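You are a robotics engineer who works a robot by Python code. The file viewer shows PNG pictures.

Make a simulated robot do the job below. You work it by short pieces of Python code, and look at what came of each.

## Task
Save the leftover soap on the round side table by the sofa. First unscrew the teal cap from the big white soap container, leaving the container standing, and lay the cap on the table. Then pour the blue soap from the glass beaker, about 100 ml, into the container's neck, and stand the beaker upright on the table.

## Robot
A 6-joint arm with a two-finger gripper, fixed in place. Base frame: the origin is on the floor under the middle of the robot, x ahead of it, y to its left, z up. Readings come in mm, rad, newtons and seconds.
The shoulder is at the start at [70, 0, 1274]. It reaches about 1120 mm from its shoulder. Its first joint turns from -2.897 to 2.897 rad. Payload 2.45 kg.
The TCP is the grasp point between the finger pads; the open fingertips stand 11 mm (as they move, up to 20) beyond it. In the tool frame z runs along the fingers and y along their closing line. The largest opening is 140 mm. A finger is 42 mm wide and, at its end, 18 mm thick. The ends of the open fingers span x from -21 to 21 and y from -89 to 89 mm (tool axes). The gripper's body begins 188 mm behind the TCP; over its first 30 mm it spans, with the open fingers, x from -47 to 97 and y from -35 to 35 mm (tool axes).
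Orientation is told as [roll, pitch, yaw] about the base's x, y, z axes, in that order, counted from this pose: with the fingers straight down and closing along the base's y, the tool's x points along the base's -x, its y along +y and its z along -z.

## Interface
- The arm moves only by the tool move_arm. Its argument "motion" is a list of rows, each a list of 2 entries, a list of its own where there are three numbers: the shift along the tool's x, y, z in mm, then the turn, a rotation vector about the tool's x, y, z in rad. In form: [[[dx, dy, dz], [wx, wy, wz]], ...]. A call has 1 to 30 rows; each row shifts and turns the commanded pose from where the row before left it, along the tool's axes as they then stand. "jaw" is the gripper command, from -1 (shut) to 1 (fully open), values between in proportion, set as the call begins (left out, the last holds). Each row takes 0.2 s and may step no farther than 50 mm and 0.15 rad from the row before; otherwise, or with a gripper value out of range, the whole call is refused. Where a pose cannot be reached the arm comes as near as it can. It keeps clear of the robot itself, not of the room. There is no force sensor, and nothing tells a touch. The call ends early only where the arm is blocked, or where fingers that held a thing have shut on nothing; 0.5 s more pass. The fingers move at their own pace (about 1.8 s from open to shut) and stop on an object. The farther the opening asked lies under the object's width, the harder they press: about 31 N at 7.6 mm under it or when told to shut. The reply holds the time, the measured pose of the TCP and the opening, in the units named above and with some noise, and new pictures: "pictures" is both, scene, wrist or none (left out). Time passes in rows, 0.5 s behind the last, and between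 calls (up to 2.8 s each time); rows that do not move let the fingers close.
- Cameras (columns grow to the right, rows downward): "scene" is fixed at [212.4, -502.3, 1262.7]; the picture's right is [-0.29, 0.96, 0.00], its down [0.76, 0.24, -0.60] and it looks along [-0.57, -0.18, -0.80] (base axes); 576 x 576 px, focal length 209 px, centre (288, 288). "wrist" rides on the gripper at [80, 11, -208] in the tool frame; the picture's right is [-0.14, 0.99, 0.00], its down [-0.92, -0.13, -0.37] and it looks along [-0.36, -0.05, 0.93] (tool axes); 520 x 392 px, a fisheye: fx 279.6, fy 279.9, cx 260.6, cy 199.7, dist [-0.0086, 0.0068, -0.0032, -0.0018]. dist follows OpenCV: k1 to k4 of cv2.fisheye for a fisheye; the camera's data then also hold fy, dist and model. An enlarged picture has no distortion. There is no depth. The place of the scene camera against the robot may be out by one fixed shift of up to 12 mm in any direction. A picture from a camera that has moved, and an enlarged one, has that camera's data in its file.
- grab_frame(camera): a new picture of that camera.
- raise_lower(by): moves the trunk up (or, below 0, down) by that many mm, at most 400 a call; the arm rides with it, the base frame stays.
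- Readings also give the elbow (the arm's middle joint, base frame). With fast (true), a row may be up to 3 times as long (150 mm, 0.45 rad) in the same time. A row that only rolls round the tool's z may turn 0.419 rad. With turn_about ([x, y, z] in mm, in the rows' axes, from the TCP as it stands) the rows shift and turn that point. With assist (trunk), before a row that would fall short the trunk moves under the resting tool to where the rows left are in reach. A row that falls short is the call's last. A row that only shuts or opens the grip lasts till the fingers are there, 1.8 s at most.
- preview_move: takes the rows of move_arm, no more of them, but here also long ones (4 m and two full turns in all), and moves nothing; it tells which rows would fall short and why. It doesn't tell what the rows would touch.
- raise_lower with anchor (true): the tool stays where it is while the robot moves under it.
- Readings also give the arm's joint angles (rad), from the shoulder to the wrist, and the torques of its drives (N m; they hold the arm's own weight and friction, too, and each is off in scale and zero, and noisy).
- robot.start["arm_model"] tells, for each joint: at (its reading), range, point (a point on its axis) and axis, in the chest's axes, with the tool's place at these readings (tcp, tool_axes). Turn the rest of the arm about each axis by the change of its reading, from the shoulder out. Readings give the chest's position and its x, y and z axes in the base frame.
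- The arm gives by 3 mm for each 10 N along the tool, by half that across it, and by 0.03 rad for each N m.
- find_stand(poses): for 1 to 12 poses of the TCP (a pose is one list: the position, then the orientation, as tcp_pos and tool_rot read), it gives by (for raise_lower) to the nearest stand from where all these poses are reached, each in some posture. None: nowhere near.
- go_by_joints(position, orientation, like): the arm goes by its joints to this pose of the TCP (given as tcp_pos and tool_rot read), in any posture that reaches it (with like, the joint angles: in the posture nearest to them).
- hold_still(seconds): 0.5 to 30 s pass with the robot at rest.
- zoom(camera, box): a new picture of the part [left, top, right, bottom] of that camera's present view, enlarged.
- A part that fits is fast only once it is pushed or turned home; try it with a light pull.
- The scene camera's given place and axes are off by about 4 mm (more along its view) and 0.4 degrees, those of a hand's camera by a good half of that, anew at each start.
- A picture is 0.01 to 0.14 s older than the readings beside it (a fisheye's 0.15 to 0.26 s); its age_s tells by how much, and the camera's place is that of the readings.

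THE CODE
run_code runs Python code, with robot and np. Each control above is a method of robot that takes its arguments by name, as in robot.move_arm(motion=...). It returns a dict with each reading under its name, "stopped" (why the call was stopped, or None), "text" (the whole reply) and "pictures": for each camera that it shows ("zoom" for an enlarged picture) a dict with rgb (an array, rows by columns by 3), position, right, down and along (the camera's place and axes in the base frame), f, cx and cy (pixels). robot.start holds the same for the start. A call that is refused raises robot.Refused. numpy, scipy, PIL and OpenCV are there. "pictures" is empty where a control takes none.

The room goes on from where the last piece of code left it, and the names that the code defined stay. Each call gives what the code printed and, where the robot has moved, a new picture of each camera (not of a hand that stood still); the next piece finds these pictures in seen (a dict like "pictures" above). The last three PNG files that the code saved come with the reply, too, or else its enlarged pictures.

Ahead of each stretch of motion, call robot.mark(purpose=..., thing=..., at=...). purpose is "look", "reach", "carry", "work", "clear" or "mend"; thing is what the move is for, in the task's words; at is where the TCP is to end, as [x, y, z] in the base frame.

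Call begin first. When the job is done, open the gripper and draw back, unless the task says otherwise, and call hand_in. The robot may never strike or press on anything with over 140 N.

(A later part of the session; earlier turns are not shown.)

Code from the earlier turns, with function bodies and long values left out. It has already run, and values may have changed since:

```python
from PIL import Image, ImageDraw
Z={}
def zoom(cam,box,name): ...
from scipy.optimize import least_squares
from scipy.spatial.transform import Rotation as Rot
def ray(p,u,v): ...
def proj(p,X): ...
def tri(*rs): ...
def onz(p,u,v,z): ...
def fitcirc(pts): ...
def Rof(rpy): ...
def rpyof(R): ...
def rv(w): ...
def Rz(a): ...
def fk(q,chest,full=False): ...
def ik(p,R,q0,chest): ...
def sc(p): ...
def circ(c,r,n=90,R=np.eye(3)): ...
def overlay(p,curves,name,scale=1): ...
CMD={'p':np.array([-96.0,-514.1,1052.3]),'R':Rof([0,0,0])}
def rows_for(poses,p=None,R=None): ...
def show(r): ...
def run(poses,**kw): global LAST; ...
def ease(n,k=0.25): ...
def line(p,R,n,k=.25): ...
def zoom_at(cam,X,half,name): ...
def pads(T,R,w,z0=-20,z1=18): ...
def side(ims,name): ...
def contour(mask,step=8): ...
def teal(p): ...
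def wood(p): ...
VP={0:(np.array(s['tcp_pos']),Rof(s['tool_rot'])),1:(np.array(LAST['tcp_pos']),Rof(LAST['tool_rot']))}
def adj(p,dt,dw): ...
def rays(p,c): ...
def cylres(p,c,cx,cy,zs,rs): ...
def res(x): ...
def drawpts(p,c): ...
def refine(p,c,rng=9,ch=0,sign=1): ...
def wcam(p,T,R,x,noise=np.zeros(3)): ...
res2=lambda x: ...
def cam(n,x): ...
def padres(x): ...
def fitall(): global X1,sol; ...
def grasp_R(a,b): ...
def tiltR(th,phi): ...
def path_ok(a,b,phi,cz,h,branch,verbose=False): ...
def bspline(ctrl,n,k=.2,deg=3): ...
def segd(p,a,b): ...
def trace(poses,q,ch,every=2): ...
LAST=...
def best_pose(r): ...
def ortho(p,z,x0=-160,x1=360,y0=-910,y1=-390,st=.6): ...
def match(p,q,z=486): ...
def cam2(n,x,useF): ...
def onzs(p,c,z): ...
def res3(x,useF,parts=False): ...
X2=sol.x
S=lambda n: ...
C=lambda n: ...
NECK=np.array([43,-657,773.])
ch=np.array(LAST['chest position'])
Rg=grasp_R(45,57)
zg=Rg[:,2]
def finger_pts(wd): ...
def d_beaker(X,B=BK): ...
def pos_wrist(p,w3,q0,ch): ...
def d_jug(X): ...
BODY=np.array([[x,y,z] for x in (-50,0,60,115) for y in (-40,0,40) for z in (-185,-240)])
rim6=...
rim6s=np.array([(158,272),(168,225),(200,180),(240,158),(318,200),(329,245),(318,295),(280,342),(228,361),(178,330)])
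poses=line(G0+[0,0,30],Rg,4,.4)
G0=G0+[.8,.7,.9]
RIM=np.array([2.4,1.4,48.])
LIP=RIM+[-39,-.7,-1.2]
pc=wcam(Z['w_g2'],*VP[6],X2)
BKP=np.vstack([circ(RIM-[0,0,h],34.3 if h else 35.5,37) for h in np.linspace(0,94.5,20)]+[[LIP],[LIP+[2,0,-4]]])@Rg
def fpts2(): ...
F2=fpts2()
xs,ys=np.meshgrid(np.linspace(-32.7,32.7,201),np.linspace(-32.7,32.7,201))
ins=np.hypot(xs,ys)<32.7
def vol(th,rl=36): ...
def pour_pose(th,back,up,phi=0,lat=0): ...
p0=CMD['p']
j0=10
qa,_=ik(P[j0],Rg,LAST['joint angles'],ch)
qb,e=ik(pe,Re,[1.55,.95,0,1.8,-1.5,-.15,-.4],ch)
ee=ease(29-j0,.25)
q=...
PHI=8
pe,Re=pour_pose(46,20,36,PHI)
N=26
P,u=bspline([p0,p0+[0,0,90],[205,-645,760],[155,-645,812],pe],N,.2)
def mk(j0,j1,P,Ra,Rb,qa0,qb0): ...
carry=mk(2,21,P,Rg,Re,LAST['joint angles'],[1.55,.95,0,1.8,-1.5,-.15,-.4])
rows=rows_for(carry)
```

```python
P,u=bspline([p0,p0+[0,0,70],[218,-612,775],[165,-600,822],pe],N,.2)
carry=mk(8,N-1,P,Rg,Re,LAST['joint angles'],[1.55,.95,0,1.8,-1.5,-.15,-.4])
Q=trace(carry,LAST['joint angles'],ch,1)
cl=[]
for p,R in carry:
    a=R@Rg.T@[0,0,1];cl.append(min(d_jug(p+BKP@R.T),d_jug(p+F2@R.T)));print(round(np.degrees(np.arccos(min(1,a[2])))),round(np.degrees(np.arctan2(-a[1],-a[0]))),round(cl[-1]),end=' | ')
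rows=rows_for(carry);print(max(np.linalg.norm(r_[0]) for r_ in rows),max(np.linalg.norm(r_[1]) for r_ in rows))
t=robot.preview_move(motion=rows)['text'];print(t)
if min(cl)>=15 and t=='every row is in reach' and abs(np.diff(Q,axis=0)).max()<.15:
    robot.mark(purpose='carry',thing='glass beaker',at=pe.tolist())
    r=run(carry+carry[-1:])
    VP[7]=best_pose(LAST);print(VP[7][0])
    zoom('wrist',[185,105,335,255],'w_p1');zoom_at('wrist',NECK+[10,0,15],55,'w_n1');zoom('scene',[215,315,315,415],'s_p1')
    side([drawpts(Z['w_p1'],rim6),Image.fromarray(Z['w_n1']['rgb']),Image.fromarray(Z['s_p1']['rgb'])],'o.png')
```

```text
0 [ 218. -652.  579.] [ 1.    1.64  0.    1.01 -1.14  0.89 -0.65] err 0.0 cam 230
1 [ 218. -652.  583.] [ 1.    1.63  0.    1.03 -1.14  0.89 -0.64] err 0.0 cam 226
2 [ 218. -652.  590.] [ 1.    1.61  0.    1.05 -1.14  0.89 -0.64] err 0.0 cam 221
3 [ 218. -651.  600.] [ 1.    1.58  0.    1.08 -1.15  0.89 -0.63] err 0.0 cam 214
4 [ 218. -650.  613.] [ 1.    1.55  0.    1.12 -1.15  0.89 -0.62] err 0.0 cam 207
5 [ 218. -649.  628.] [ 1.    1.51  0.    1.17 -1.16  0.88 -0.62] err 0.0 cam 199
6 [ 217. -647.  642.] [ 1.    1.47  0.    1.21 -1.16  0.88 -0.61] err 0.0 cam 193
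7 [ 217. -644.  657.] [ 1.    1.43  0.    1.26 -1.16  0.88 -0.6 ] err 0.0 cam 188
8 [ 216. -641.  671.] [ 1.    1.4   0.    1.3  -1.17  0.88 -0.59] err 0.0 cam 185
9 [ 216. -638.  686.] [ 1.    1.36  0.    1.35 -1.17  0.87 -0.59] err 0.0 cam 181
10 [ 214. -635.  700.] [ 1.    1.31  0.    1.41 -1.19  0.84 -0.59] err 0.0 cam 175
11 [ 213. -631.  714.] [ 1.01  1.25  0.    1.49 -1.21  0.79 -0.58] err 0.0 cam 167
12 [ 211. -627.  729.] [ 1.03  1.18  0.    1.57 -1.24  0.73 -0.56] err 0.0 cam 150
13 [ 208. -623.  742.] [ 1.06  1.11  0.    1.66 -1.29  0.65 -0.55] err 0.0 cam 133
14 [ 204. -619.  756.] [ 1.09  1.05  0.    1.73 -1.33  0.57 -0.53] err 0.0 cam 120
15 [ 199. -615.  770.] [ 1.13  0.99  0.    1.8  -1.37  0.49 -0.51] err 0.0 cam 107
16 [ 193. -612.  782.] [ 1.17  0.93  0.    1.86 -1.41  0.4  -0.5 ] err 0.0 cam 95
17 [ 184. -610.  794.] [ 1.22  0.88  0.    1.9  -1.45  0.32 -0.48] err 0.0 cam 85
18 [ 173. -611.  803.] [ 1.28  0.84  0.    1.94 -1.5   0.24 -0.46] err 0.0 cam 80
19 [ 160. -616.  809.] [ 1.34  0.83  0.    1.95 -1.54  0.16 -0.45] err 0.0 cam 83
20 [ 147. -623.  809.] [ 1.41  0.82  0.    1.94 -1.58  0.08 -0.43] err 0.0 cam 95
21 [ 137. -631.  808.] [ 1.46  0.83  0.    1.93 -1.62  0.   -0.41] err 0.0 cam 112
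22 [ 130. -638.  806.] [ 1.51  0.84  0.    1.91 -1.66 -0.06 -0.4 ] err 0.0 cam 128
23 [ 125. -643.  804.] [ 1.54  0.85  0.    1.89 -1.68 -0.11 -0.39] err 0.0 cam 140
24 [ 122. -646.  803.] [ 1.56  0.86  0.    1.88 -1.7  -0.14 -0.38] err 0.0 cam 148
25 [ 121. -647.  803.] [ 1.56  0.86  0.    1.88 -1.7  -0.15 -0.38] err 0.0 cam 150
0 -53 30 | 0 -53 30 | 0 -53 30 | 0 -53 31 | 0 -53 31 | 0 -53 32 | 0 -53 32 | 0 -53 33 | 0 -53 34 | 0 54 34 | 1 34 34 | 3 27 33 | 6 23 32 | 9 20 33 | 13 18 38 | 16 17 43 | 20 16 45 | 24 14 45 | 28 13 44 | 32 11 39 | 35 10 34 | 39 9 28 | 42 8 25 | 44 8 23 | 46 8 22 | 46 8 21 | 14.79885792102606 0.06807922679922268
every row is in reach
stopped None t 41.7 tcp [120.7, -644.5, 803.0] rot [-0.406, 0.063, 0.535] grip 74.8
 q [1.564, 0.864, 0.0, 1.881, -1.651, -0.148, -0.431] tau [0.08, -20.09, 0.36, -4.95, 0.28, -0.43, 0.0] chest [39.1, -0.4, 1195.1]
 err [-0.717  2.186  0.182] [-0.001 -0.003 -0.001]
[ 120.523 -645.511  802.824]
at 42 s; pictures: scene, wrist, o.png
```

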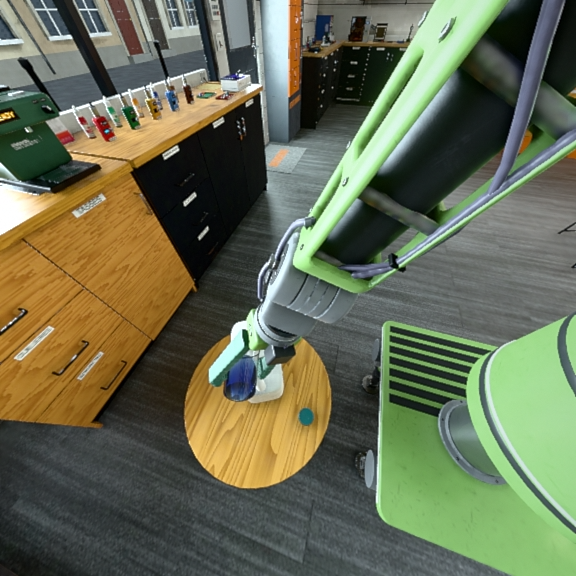

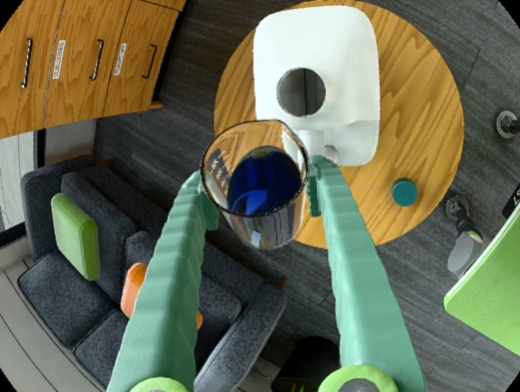

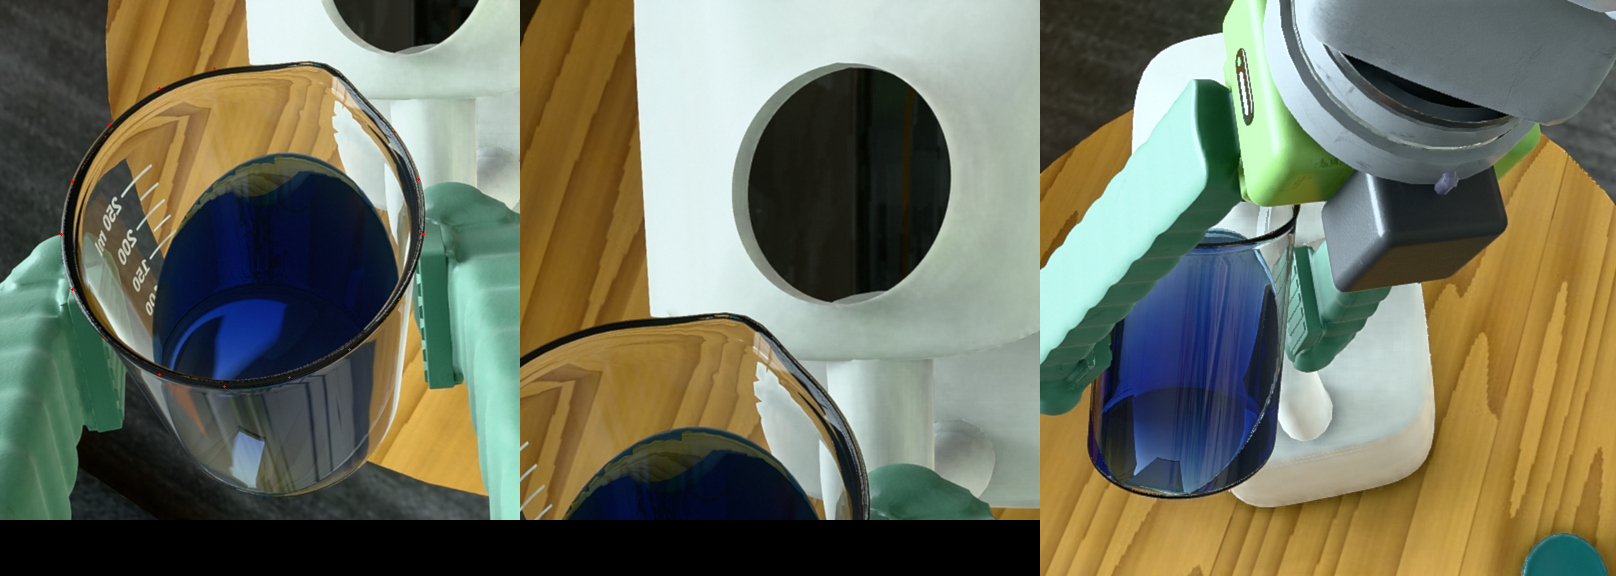

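```python
nk1=np.array([(212,195),(226,130),(268,80),(330,62),(385,79),(420,120),(432,175),(416,240),(375,285),(315,305),(262,288),(226,248)])
def rel(pz,nk,T,R):
    pw=wcam(pz,T,R,X2)
    r_=least_squares(lambda c:cylres(pw,nk,c[0],c[1],[c[2]],[20.9]),[41,-656,770]);return r_.x,np.std(r_.fun)
pc=wcam(Z['w_g2'],*VP[6],X2)
r_=least_squares(lambda c:cylres(pc,rim6,c[0],c[1],[c[2]],[35.3]),[220,-650,594]);print(r_.x)
lipT=VP[6][1].T@(onz(pc,326,64,r_.x[2]-1)-VP[6][0]);rimT=VP[6][1].T@(r_.x-VP[6][0]);print('lip in tool',lipT,'planned',Rg.T@LIP)
n1,sd=rel(Z['w_n1'],nk1,CMD['p'],VP[7][1]);print('neck',n1,sd)
lip=CMD['p']+VP[7][1]@lipT;print('lip',lip,'rel',Rz(-np.radians(PHI))@(lip-n1))
pw=wcam(Z['w_n1'],CMD['p'],VP[7][1],X2)
print(np.array(fitcirc(onzs(pw,nk1,773))))
Mb=VP[7][1]@VP[6][1].T;rc=CMD['p']+VP[7][1]@rimT
cs=[(circ(NECK,20.9),'red'),(lip-np.outer(np.linspace(0,lip[2]-773,20),[0,0,1]),'lime'),(circ(rc,35.3,90,Mb),'yellow'),(circ(rc-Mb@[0,0,92],33.5,90,Mb),'yellow'),(pads(CMD['p'],VP[7][1],75),'magenta')]
side([overlay(pw,cs,None),overlay(S('s_p1'),cs,None)],'o.png')
```

```text
[ 219.533 -651.174  596.324]
lip in tool [ 56.334  20.611 -12.613] planned [ 54.528  20.521 -11.657]
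neck [  40.394 -658.683  773.772] 0.08617025124946802
lip [  61.044 -654.665  809.805] rel [21.009  1.105 36.034]
[  40.465 -658.886   20.973    0.086]
at 42 s; pictures: o.png
```

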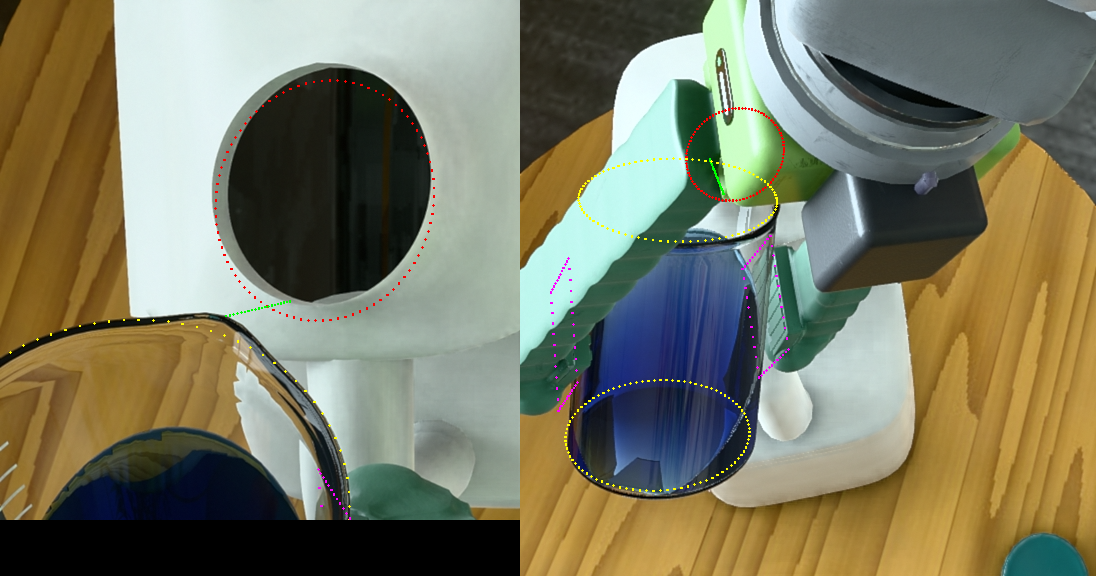

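```python
LIP=Rg@lipT;NECKC=n1.copy()
def pour_pose(th,back,up,phi=PHI,lat=0):
    M=tiltR(th,phi);return NECKC+Rz(np.radians(phi))@[back,lat,up]-M@LIP,M@Rg
poses=[pour_pose(46+10*v,21-14*v,36-17*v,lat=1.1*(1-v)) for v in ease(7,.35)]
print([round(min(d_jug(p+BKP@R.T),d_jug(p+F2@R.T))) for p,R in poses])
robot.mark(purpose='work',thing='blue soap into the container\'s neck',at=poses[-1][0].tolist())
r=run(poses)
VP[8]=best_pose(LAST);print(VP[8][0])
zoom('wrist',[185,105,335,255],'w_p2');zoom('wrist',[235,70,345,180],'w_n2');zoom('scene',[215,315,315,415],'s_p2')
def look(n):
    R=Rof(LAST['tool_rot']);lip=CMD['p']+R@lipT
    return overlay(wcam(Z[n],CMD['p'],R,X2),[(circ(NECKC,20.9,40),'red'),(lip-np.outer(np.linspace(0,lip[2]-NECKC[2],6),[0,0,1]),'lime')],None)
side([drawpts(Z['w_p2'],rim6),look('w_n2'),Image.fromarray(Z['s_p2']['rgb'])],'o.png')
```

```text
[21, 20, 17, 14, 11, 9, 9]
stopped None t 43.5 tcp [109.0, -648.6, 795.4] rot [-0.475, -0.096, 0.539] grip 74.8
 q [1.681, 0.916, 0.0, 1.827, -1.738, -0.356, -0.389] tau [0.88, -19.37, 0.84, -4.9, 0.32, 0.5, 0.04] chest [39.4, -0.3, 1195.1]
 err [ 1.014  1.036 -0.911] [-0.004 -0.002  0.002]
[ 108.588 -648.388  795.028]
at 45 s; pictures: scene, wrist, o.png
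```

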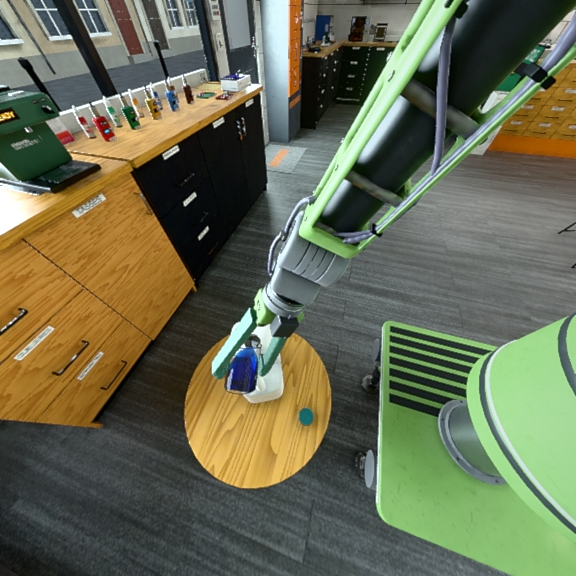

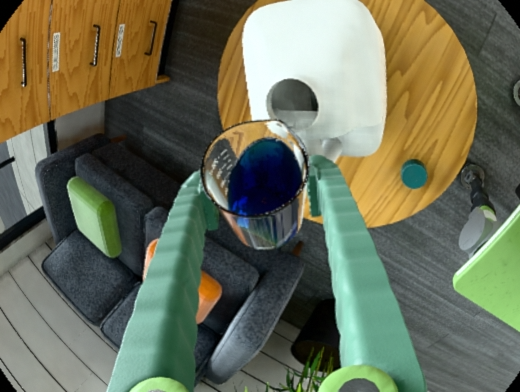

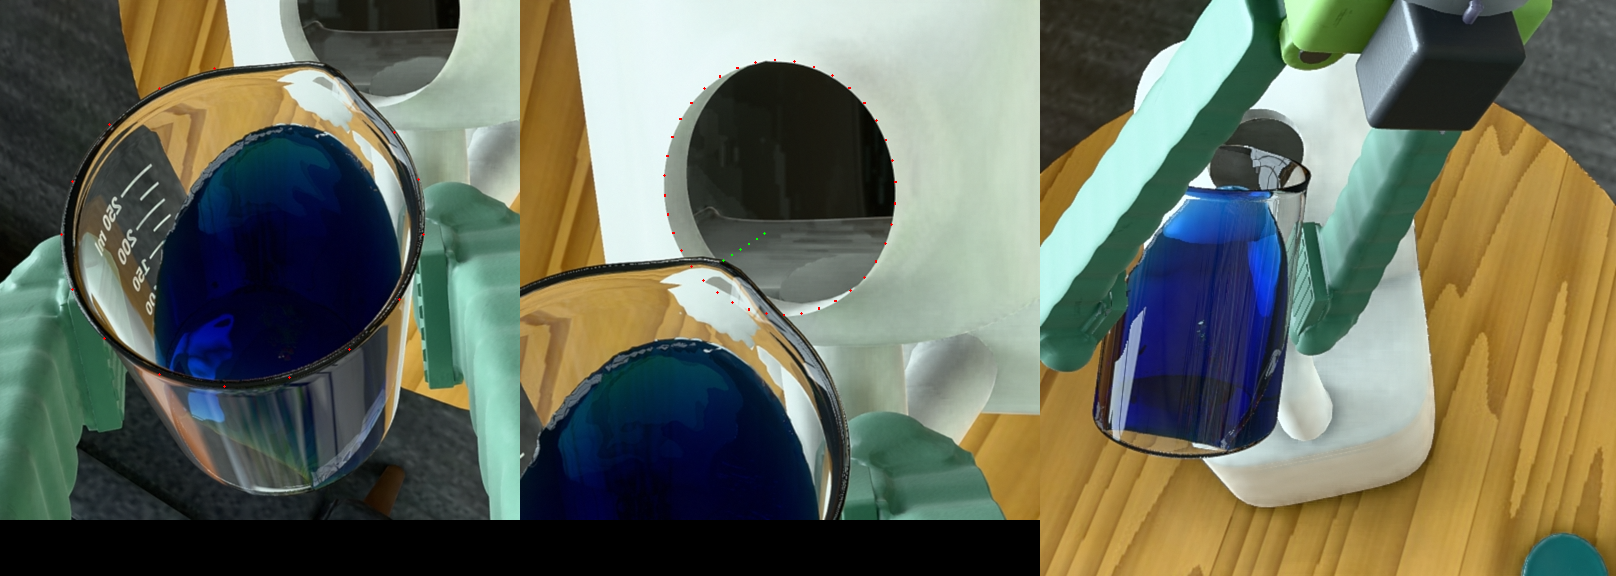

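```python
def prof(th): return pour_pose(th,np.interp(th,[56,62,90,115],[7,4,4,2]),np.interp(th,[56,62,70,80,90,120],[19,17,14,12,11,11]))
poses=[prof(t) for t in 56+14*ease(18,.1)]
print([round(min(d_jug(p+BKP@R.T),d_jug(p+F2@R.T))) for p,R in poses])
robot.mark(purpose='work',thing='blue soap into the container\'s neck',at=poses[-1][0].tolist())
r=run(poses)
zoom('wrist',[185,105,335,255],'w_p3');zoom('wrist',[235,70,345,180],'w_n3');zoom('scene',[220,315,300,395],'s_p3')
side([drawpts(Z['w_p3'],rim6),look('w_n3'),Image.fromarray(Z['s_p3']['rgb'])],'o.png')
```

```text
[9, 9, 9, 9, 9, 10, 10, 10, 10, 11, 11, 12, 12, 12, 12, 12, 12, 12]
stopped None t 48.9 tcp [102.2, -648.7, 807.3] rot [-0.573, -0.316, 0.554] grip 74.8
 q [1.805, 0.974, 0.0, 1.745, -1.827, -0.628, -0.307] tau [0.25, -19.44, 0.46, -3.83, 0.21, -0.53, 0.19] chest [39.4, -0.3, 1195.1]
 err [-0.168  1.726  1.29 ] [-0.005  0.002 -0.005]
at 50 s; pictures: scene, wrist, o.png
```

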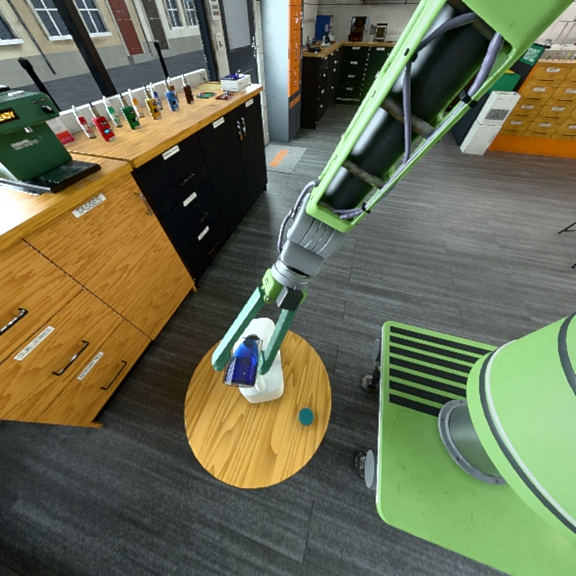

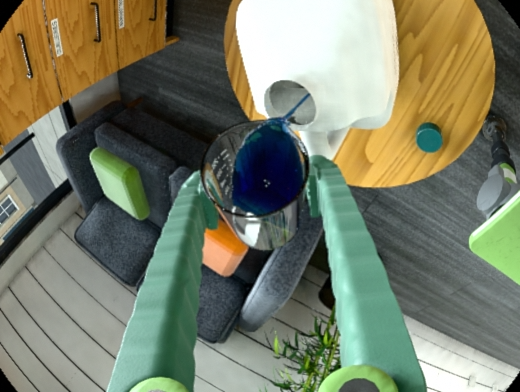

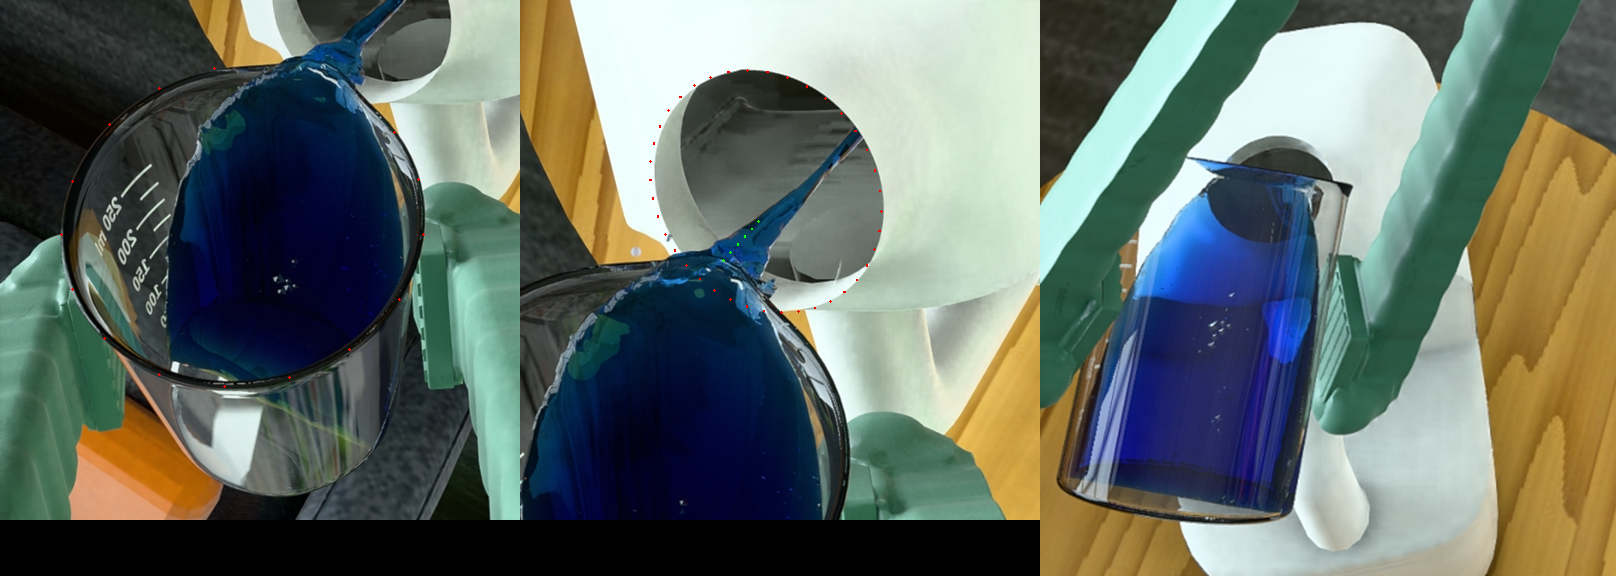

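```python
def prof(th): return pour_pose(th,np.interp(th,[56,62,70,80,115],[7,4,4,3,2]),np.interp(th,[56,62,70,80,90,120],[19,17,14,11,10,10]),lat=np.interp(th,[70,75],[0,.7]))
poses=[prof(t) for t in 70+15*ease(30,.05)]
robot.mark(purpose='work',thing='blue soap into the container\'s neck',at=poses[-1][0].tolist())
r=run(poses)
zoom('wrist',[185,105,335,255],'w_p4');zoom('wrist',[235,70,345,180],'w_n4');zoom('scene',[220,315,300,395],'s_p4')
side([drawpts(Z['w_p4'],rim6),look('w_n4'),Image.fromarray(Z['s_p4']['rgb'])],'o.png')
```

```text
stopped None t 56.4 tcp [94.3, -648.0, 816.5] rot [-0.69, -0.557, 0.609] grip 74.8
 q [1.915, 1.086, 0.0, 1.602, -1.894, -0.92, -0.218] tau [-0.9, -21.52, 0.69, -3.75, 0.86, -1.43, 0.02] chest [39.3, -0.3, 1195.1]
 err [-0.189  2.826 -0.535] [0.002 0.002 0.   ]
at 57 s; pictures: scene, wrist, o.png
```

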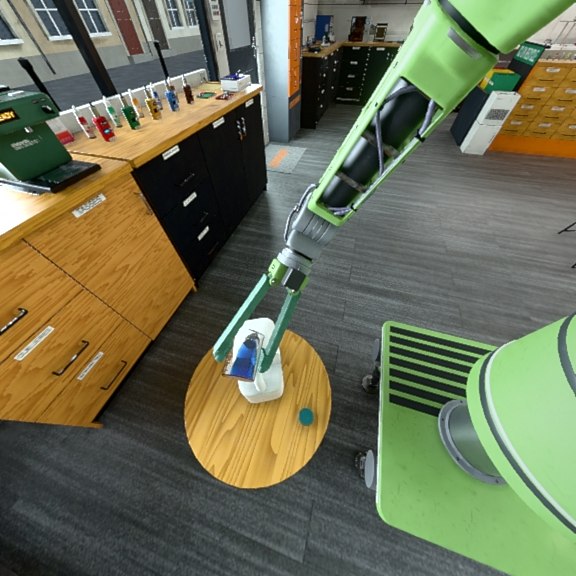

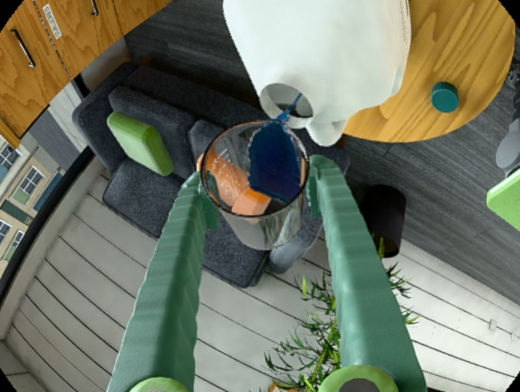

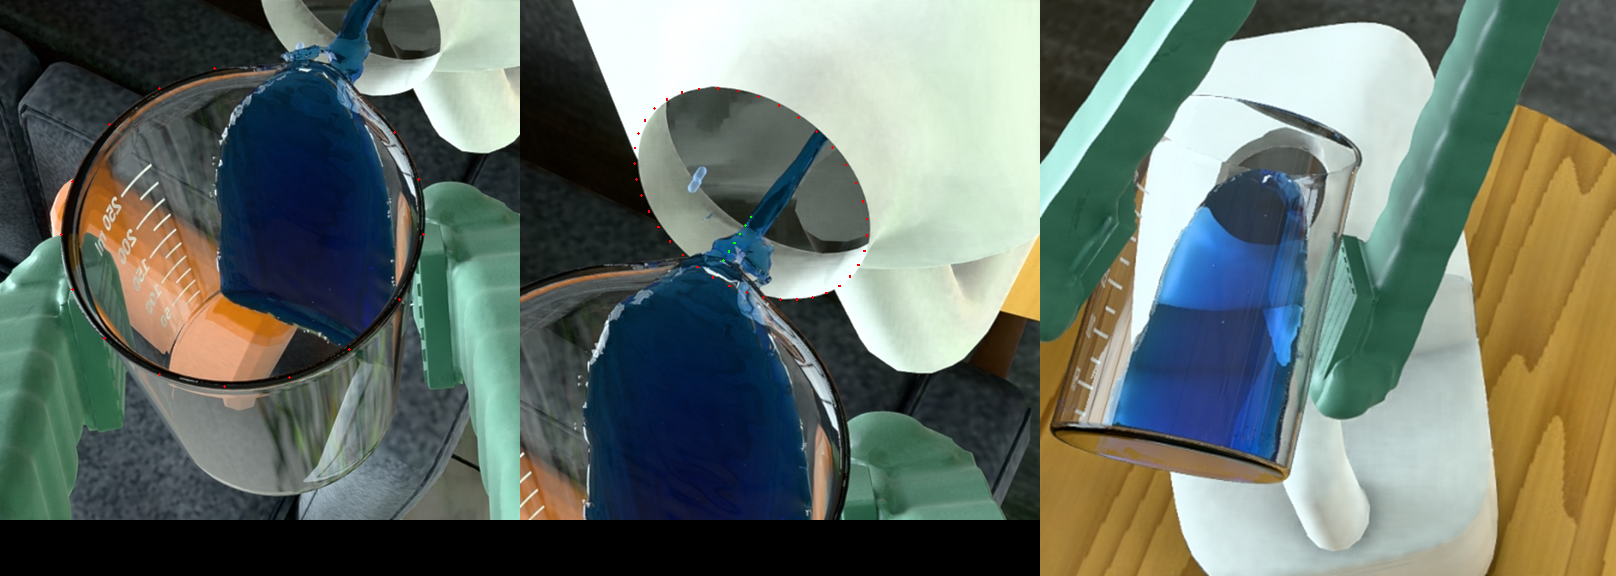

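```python
def prof(th): return pour_pose(th,np.interp(th,[56,62,70,80,100],[7,4,4,3,2]),np.interp(th,[56,62,70,80,90,120],[19,17,14,11,10,10]),lat=np.interp(th,[85,90],[.7,-1]))
v=np.r_[[.4],[.6]*17,np.linspace(.8,2,8),[2,1.6,1,.5]];ths=85+np.cumsum(v);print(ths[-1])
poses=[prof(t) for t in ths]
print([round(min(d_jug(p+BKP@R.T),d_jug(p+F2@R.T))) for p,R in poses][::4],d_jug(poses[-1][0]+BODY@poses[-1][1].T))
t=robot.preview_move(motion=rows_for(poses))['text'];print(t);assert t=='every row is in reach'
robot.mark(purpose='work',thing='blue soap into the container\'s neck',at=poses[-1][0].tolist())
r=run(poses);TH=ths[-1]
zoom('wrist',[185,105,335,255],'w_p5');zoom('wrist',[235,70,345,180],'w_n5');zoom('scene',[220,315,300,395],'s_p5')
side([drawpts(Z['w_p5'],rim6),look('w_n5'),Image.fromarray(Z['s_p5']['rgb'])],'o.png')
```

```text
111.9
[12, 11, 11, 11, 11, 12, 12, 12] 93.21699909419453
every row is in reach
stopped None t 67.0 tcp [73.5, -655.7, 837.3] rot [-1.053, -0.947, 0.866] grip 74.8
 q [2.042, 1.365, 0.0, 1.253, -1.887, -1.414, -0.04] tau [-0.2, -23.14, 0.61, -4.48, 1.39, -2.04, -0.04] chest [39.2, -0.5, 1195.1]
 err [-0.147 -0.228  0.872] [-0.002  0.003  0.003]
at 68 s; pictures: scene, wrist, o.png
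```

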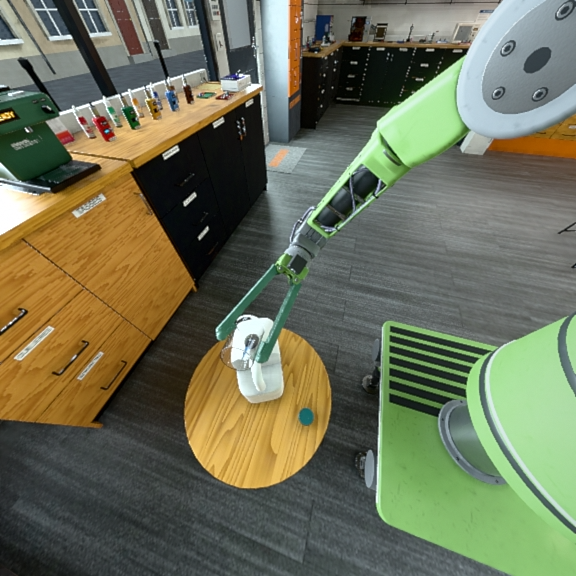

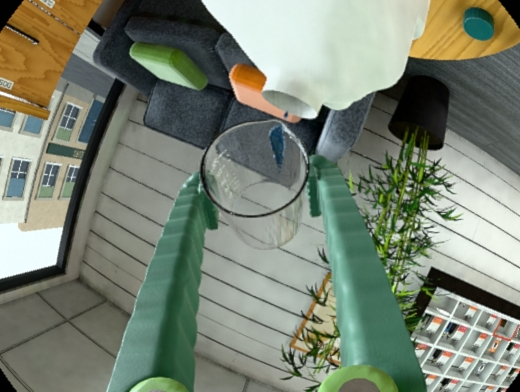

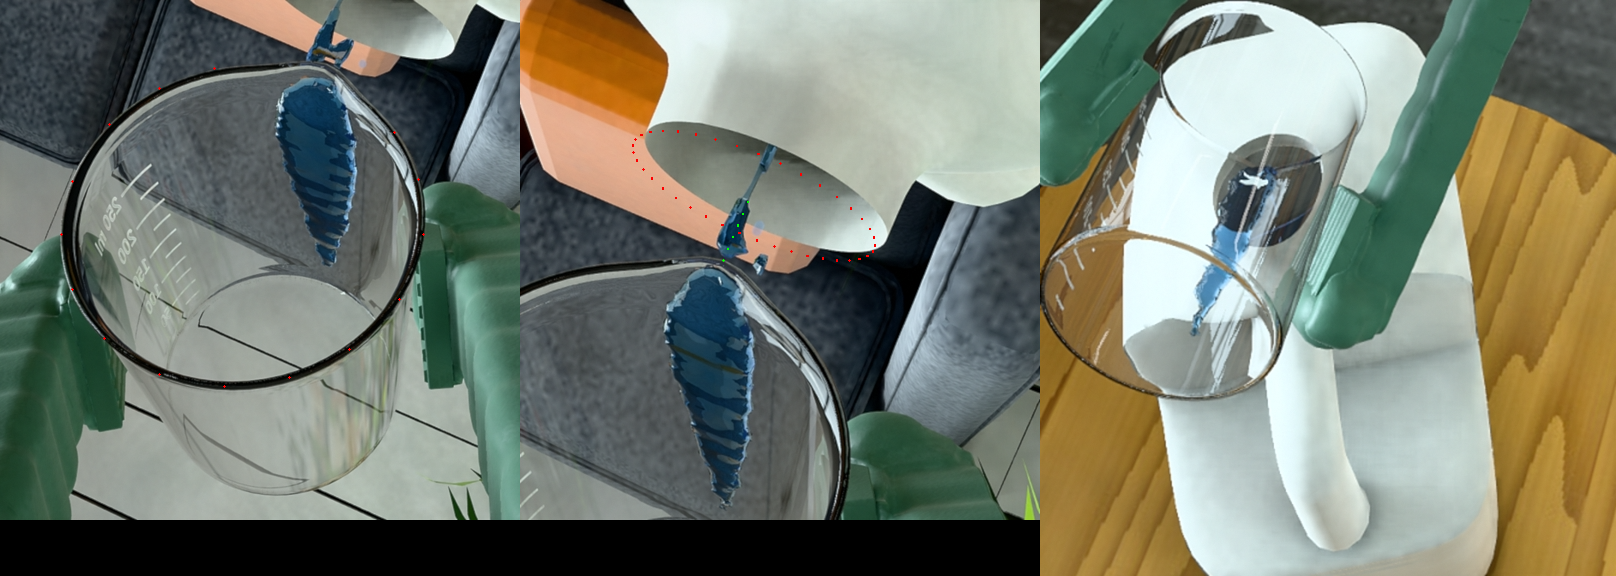

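```python
LAST=robot.hold_still(seconds=3);show(LAST)
zoom('wrist',[185,105,335,255],'w_p6');zoom('wrist',[235,70,345,180],'w_n6');zoom('scene',[220,315,300,395],'s_p6')
side([drawpts(Z['w_p6'],rim6),look('w_n6'),Image.fromarray(Z['s_p6']['rgb'])],'o.png')
```

```text
stopped None t 74.2 tcp [73.8, -655.6, 837.2] rot [-1.053, -0.947, 0.866] grip 74.8
 q [2.042, 1.365, 0.0, 1.253, -1.887, -1.414, -0.042] tau [-0.11, -23.28, 0.56, -4.49, 1.22, -2.0, 0.03] chest [39.4, -0.4, 1195.1]
 err [ 0.153 -0.128  0.772] [-0.002  0.003  0.003]
at 74 s; pictures: scene, wrist, o.png
```

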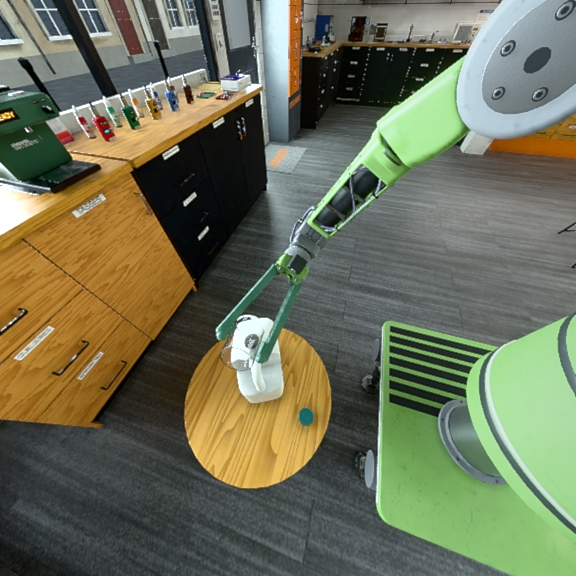

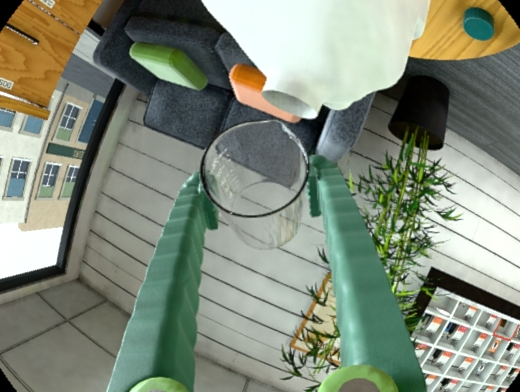

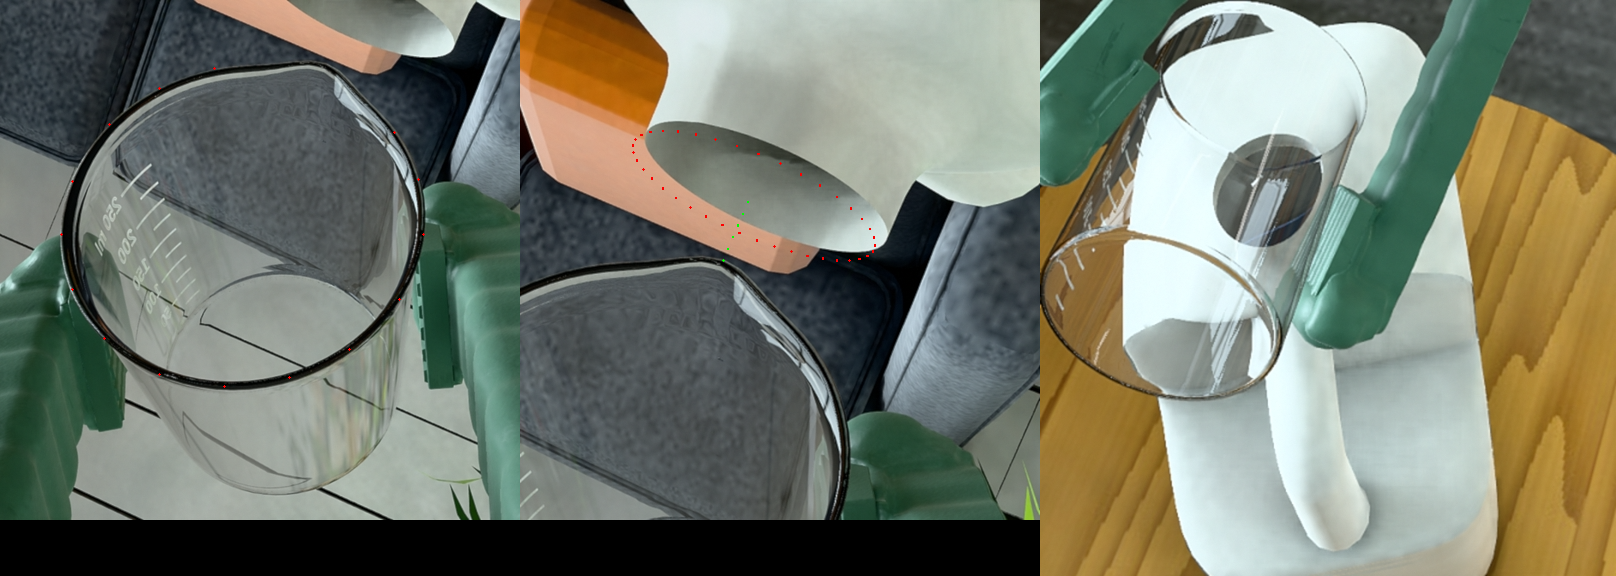

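```python
from scipy.spatial.transform import Slerp
dense=[(CMD['p'],CMD['R'])]+[pour_pose(t,np.interp(t,[46,70,112],[21,8,2]),np.interp(t,[46,70,112],[36,23,10]),lat=np.interp(t,[46,112],[1.1,-1])) for t in np.linspace(110,48,25)]
dense+=carry[::-1][1:]+[(G0+[0,0,h],Rg) for h in (20,10,-.8)]
Pd=np.array([p for p,_ in dense]);Rd=Rot.from_matrix(np.array([R for _,R in dense]))
ds=np.hypot(np.linalg.norm(np.diff(Pd,axis=0),axis=1)/36,(Rd[1:]*Rd[:-1].inv()).magnitude()/.14);L=np.r_[0,np.cumsum(ds)]
v=np.r_[.15,.45,.75,np.ones(17),.95,.88,.78,.66,.54,.42,.3,.19,.1,.04];uu=np.minimum(np.cumsum(v)/v.sum(),1)*L[-1]
sl=Slerp(L,Rd);back=[(np.array([np.interp(a,L,Pd[:,i]) for i in range(3)]),sl(a).as_matrix()) for a in uu]
Q=trace(back,LAST['joint angles'],ch,1)
cl=[round(min(d_jug(p+BKP@R.T),d_jug(p+F2@R.T))) for p,R in back];print(cl)
rows=rows_for(back);print(len(rows),max(np.linalg.norm(r_[0]) for r_ in rows),max(np.linalg.norm(r_[1]) for r_ in rows),abs(np.diff(Q,axis=0)).max())
t=robot.preview_move(motion=rows)['text'];print(t)
if min(cl)>=11 and t=='every row is in reach' and abs(np.diff(Q,axis=0)).max()<.2:
    robot.mark(purpose='carry',thing='glass beaker',at=back[-1][0].tolist())
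    r=run(back);print(best_pose(LAST)[0])
    zoom('wrist',[185,105,335,255],'w_d');zoom('scene',[200,390,290,480],'s_d')
    side([drawpts(Z['w_d'],rim6),Image.fromarray(Z['w_g2']['rgb']),drawpts(Z['s_d'],rim6s)],'o.png')
```

```text
0 [  75. -655.  836.] [ 2.04  1.35  0.    1.27 -1.89 -1.4  -0.04] err 0.0 cam 360
1 [  78. -655.  835.] [ 2.03  1.31  0.    1.31 -1.9  -1.34 -0.07] err 0.0 cam 355
2 [  83. -654.  834.] [ 2.01  1.25  0.    1.39 -1.9  -1.25 -0.1 ] err 0.0 cam 347
3 [  89. -653.  831.] [ 1.97  1.18  0.    1.48 -1.91 -1.13 -0.15] err 0.0 cam 333
4 [  95. -652.  827.] [ 1.93  1.11  0.    1.56 -1.9  -1.   -0.18] err 0.0 cam 316
5 [ 100. -651.  823.] [ 1.89  1.04  0.    1.64 -1.89 -0.86 -0.22] err 0.0 cam 297
6 [ 104. -650.  818.] [ 1.84  0.99  0.    1.7  -1.87 -0.73 -0.25] err 0.0 cam 274
7 [ 108. -649.  814.] [ 1.78  0.94  0.    1.76 -1.84 -0.59 -0.28] err 0.0 cam 248
8 [ 113. -648.  811.] [ 1.72  0.91  0.    1.81 -1.81 -0.45 -0.31] err 0.0 cam 218
9 [ 117. -647.  807.] [ 1.65  0.88  0.    1.85 -1.77 -0.31 -0.34] err 0.0 cam 186
10 [ 121. -646.  804.] [ 1.57  0.86  0.    1.87 -1.71 -0.17 -0.37] err 0.0 cam 155
11 [ 133. -636.  807.] [ 1.49  0.84  0.    1.91 -1.64 -0.04 -0.41] err 0.0 cam 123
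12 [ 147. -624.  809.] [ 1.41  0.82  0.    1.94 -1.58  0.08 -0.43] err 0.0 cam 96
13 [ 165. -614.  807.] [ 1.32  0.83  0.    1.94 -1.52  0.19 -0.45] err 0.0 cam 81
14 [ 181. -610.  796.] [ 1.24  0.87  0.    1.91 -1.46  0.31 -0.48] err 0.0 cam 83
15 [ 194. -612.  780.] [ 1.16  0.94  0.    1.85 -1.41  0.42 -0.5 ] err 0.0 cam 96
16 [ 202. -617.  762.] [ 1.11  1.02  0.    1.76 -1.35  0.53 -0.52] err 0.0 cam 114
17 [ 208. -623.  743.] [ 1.06  1.11  0.    1.66 -1.29  0.64 -0.54] err 0.0 cam 133
18 [ 212. -629.  723.] [ 1.02  1.21  0.    1.54 -1.23  0.75 -0.57] err 0.0 cam 156
19 [ 215. -635.  698.] [ 1.    1.31  0.    1.4  -1.18  0.84 -0.59] err 0.0 cam 176
20 [ 216. -642.  670.] [ 1.    1.4   0.    1.3  -1.17  0.88 -0.59] err 0.0 cam 185
21 [ 217. -647.  643.] [ 1.    1.47  0.    1.21 -1.16  0.88 -0.61] err 0.0 cam 193
22 [ 218. -650.  618.] [ 1.    1.54  0.    1.14 -1.15  0.88 -0.62] err 0.0 cam 204
23 [ 218. -652.  597.] [ 1.    1.59  0.    1.07 -1.15  0.89 -0.63] err 0.0 cam 216
24 [ 218. -652.  580.] [ 1.    1.64  0.    1.02 -1.14  0.89 -0.65] err 0.0 cam 229
25 [ 218. -652.  567.] [ 1.    1.68  0.    0.97 -1.13  0.9  -0.66] err 0.0 cam 240
26 [ 218. -652.  557.] [ 1.    1.7   0.    0.93 -1.13  0.9  -0.66] err 0.0 cam 248
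27 [ 218. -652.  551.] [ 1.    1.72  0.    0.91 -1.12  0.9  -0.67] err 0.0 cam 254
28 [ 218. -652.  548.] [ 1.    1.73  0.    0.9  -1.12  0.9  -0.67] err 0.0 cam 257
29 [ 218. -652.  547.] [ 1.    1.73  0.    0.89 -1.12  0.9  -0.68] err 0.0 cam 258
[12, 13, 15, 17, 18, 20, 22, 22, 22, 22, 22, 26, 34, 41, 45, 45, 40, 34, 32, 34, 34, 32, 31, 31, 30, 30, 30, 30, 30, 30]
30 28.99264039572209 0.1218327081539272 0.14229899510146185
every row is in reach
stopped None t 80.5 tcp [218.4, -650.9, 546.8] rot [0.001, 0.782, 0.576] grip 74.6
 q [1.002, 1.733, 0.0, 0.895, -1.119, 0.902, -0.674] tau [-0.09, -21.67, 0.37, -4.17, -0.4, 0.05, -0.02] chest [39.3, -0.1, 1195.2]
 err [0.6 1.2 0.1] [ 0.002 -0.002 -0.001]
[ 218.201 -651.609  546.921]
at 81 s; pictures: scene, wrist, o.png
```

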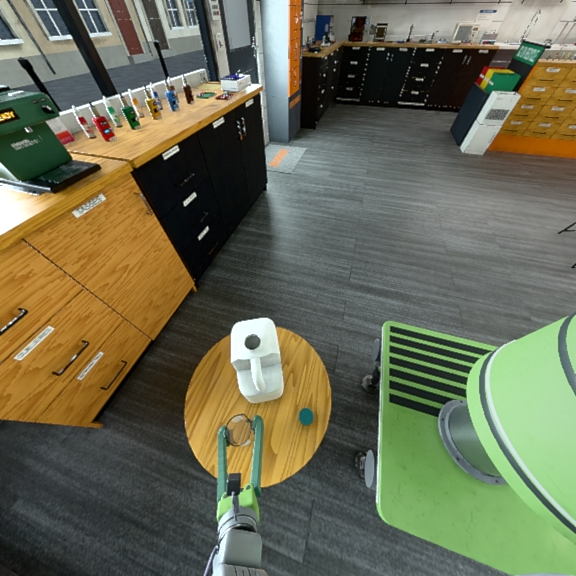

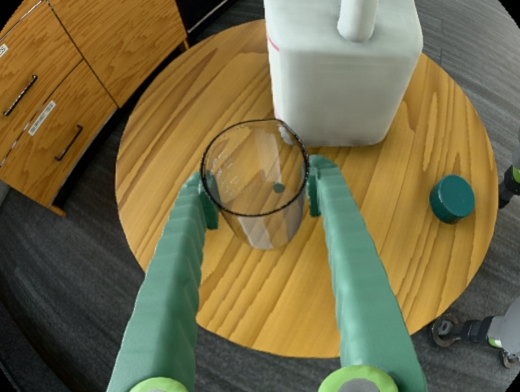

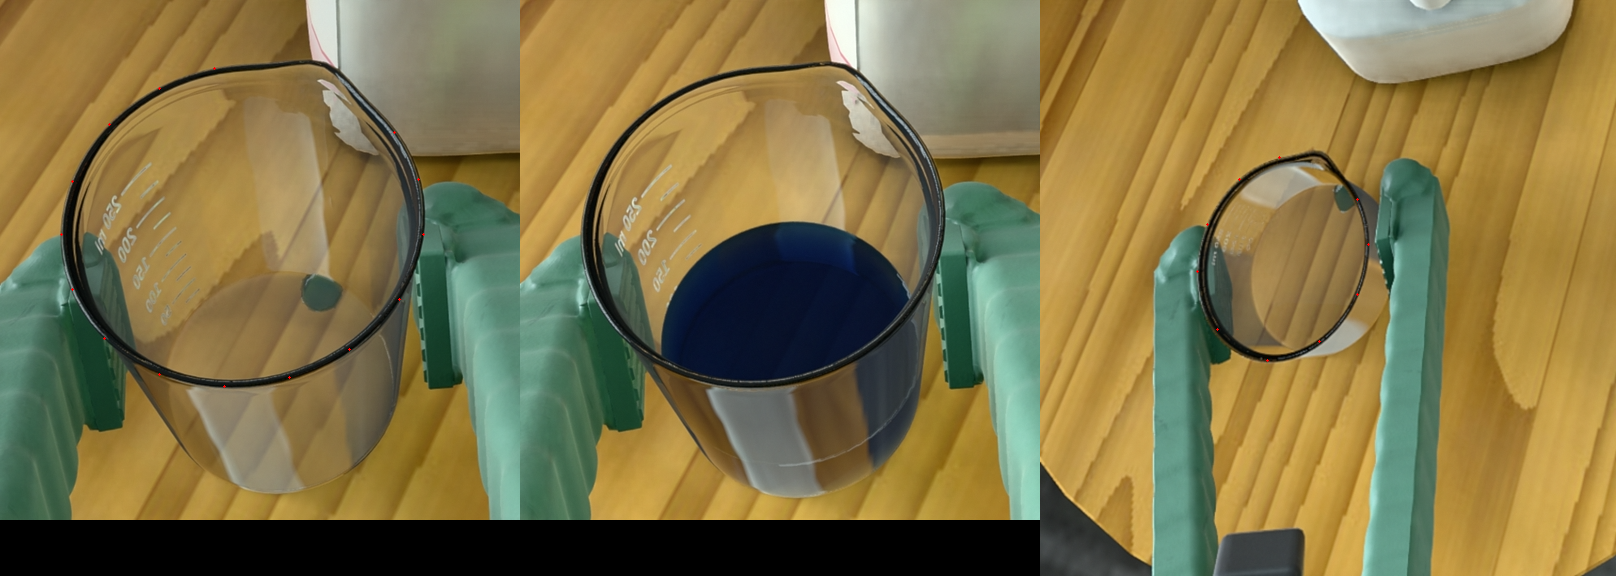

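```python
end=CMD['p']-160*zg+[0,0,20]
robot.mark(purpose='clear',thing='glass beaker',at=end.tolist())
r=run([(CMD['p'],CMD['R'])],jaw=110/70-1)
assert r['grip_width']>100
r=run(line(end,Rg,8,.35))
zoom('scene',[170,305,350,495],'s_end');zoom('scene',[225,310,295,380],'s_neck_end');zoom('wrist',[140,20,420,300],'w_end')
```

```text
stopped None t 81.8 tcp [219.2, -651.4, 545.9] rot [0.001, 0.789, 0.577] grip 110.2
 q [1.0, 1.74, 0.0, 0.887, -1.119, 0.908, -0.675] tau [-0.11, -21.87, 0.68, -4.38, -0.99, 1.34, 0.06] chest [39.4, -0.3, 1195.1]
 err [ 1.4  0.7 -0.8] [-0.001  0.003  0.   ]
stopped None t 83.9 tcp [313.1, -590.2, 680.2] rot [0.0, 0.789, 0.578] grip 110.2
 q [0.822, 1.41, 0.0, 1.23, -1.004, 0.976, -0.609] tau [0.64, -22.36, 0.7, -4.75, -0.81, 1.38, -0.04] chest [39.4, -0.2, 1195.1]
 err [0.415 0.281 0.363] [-0.002  0.003  0.002]
at 84 s; pictures: scene, wrist, 158_zoom.png, 159_zoom.png, 160_zoom.png
```

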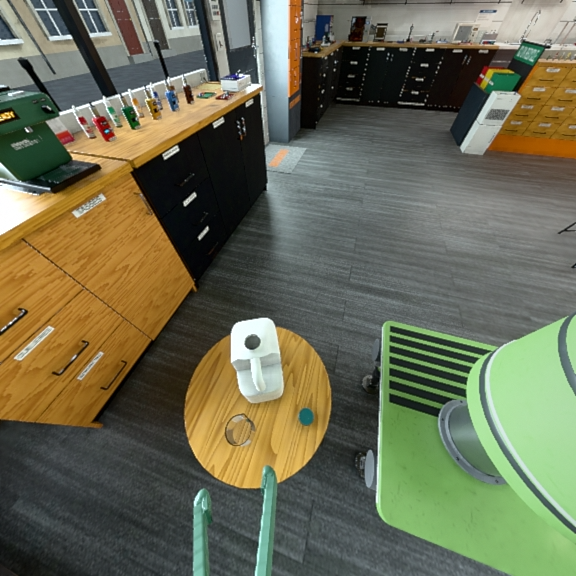

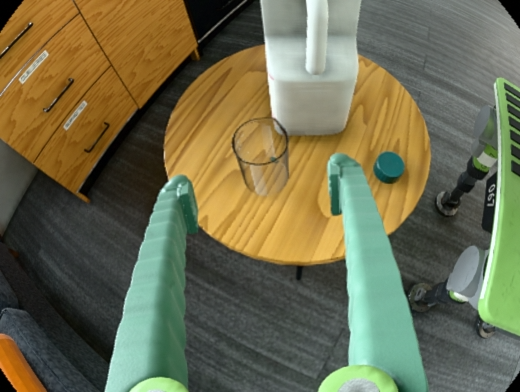

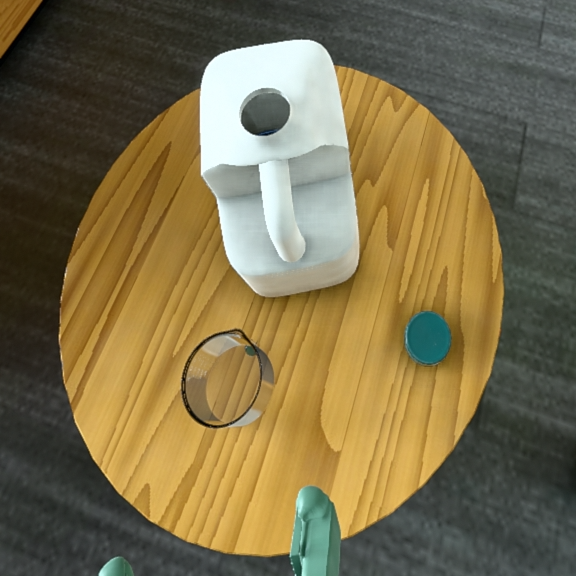

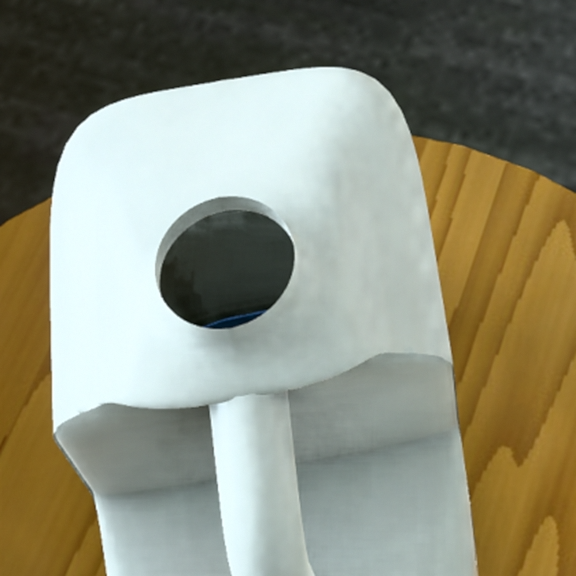

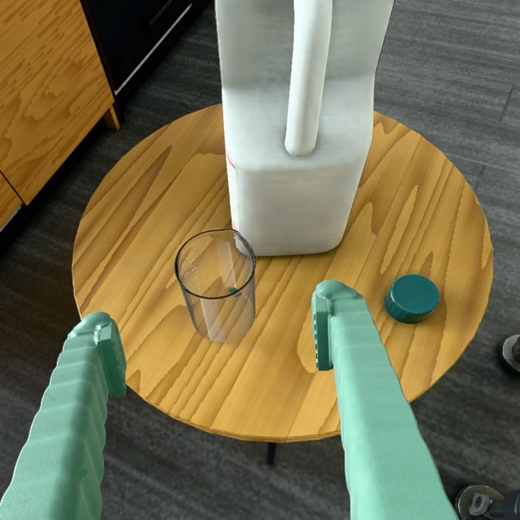

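Request:
hand_in()

```text
Handed in.
```

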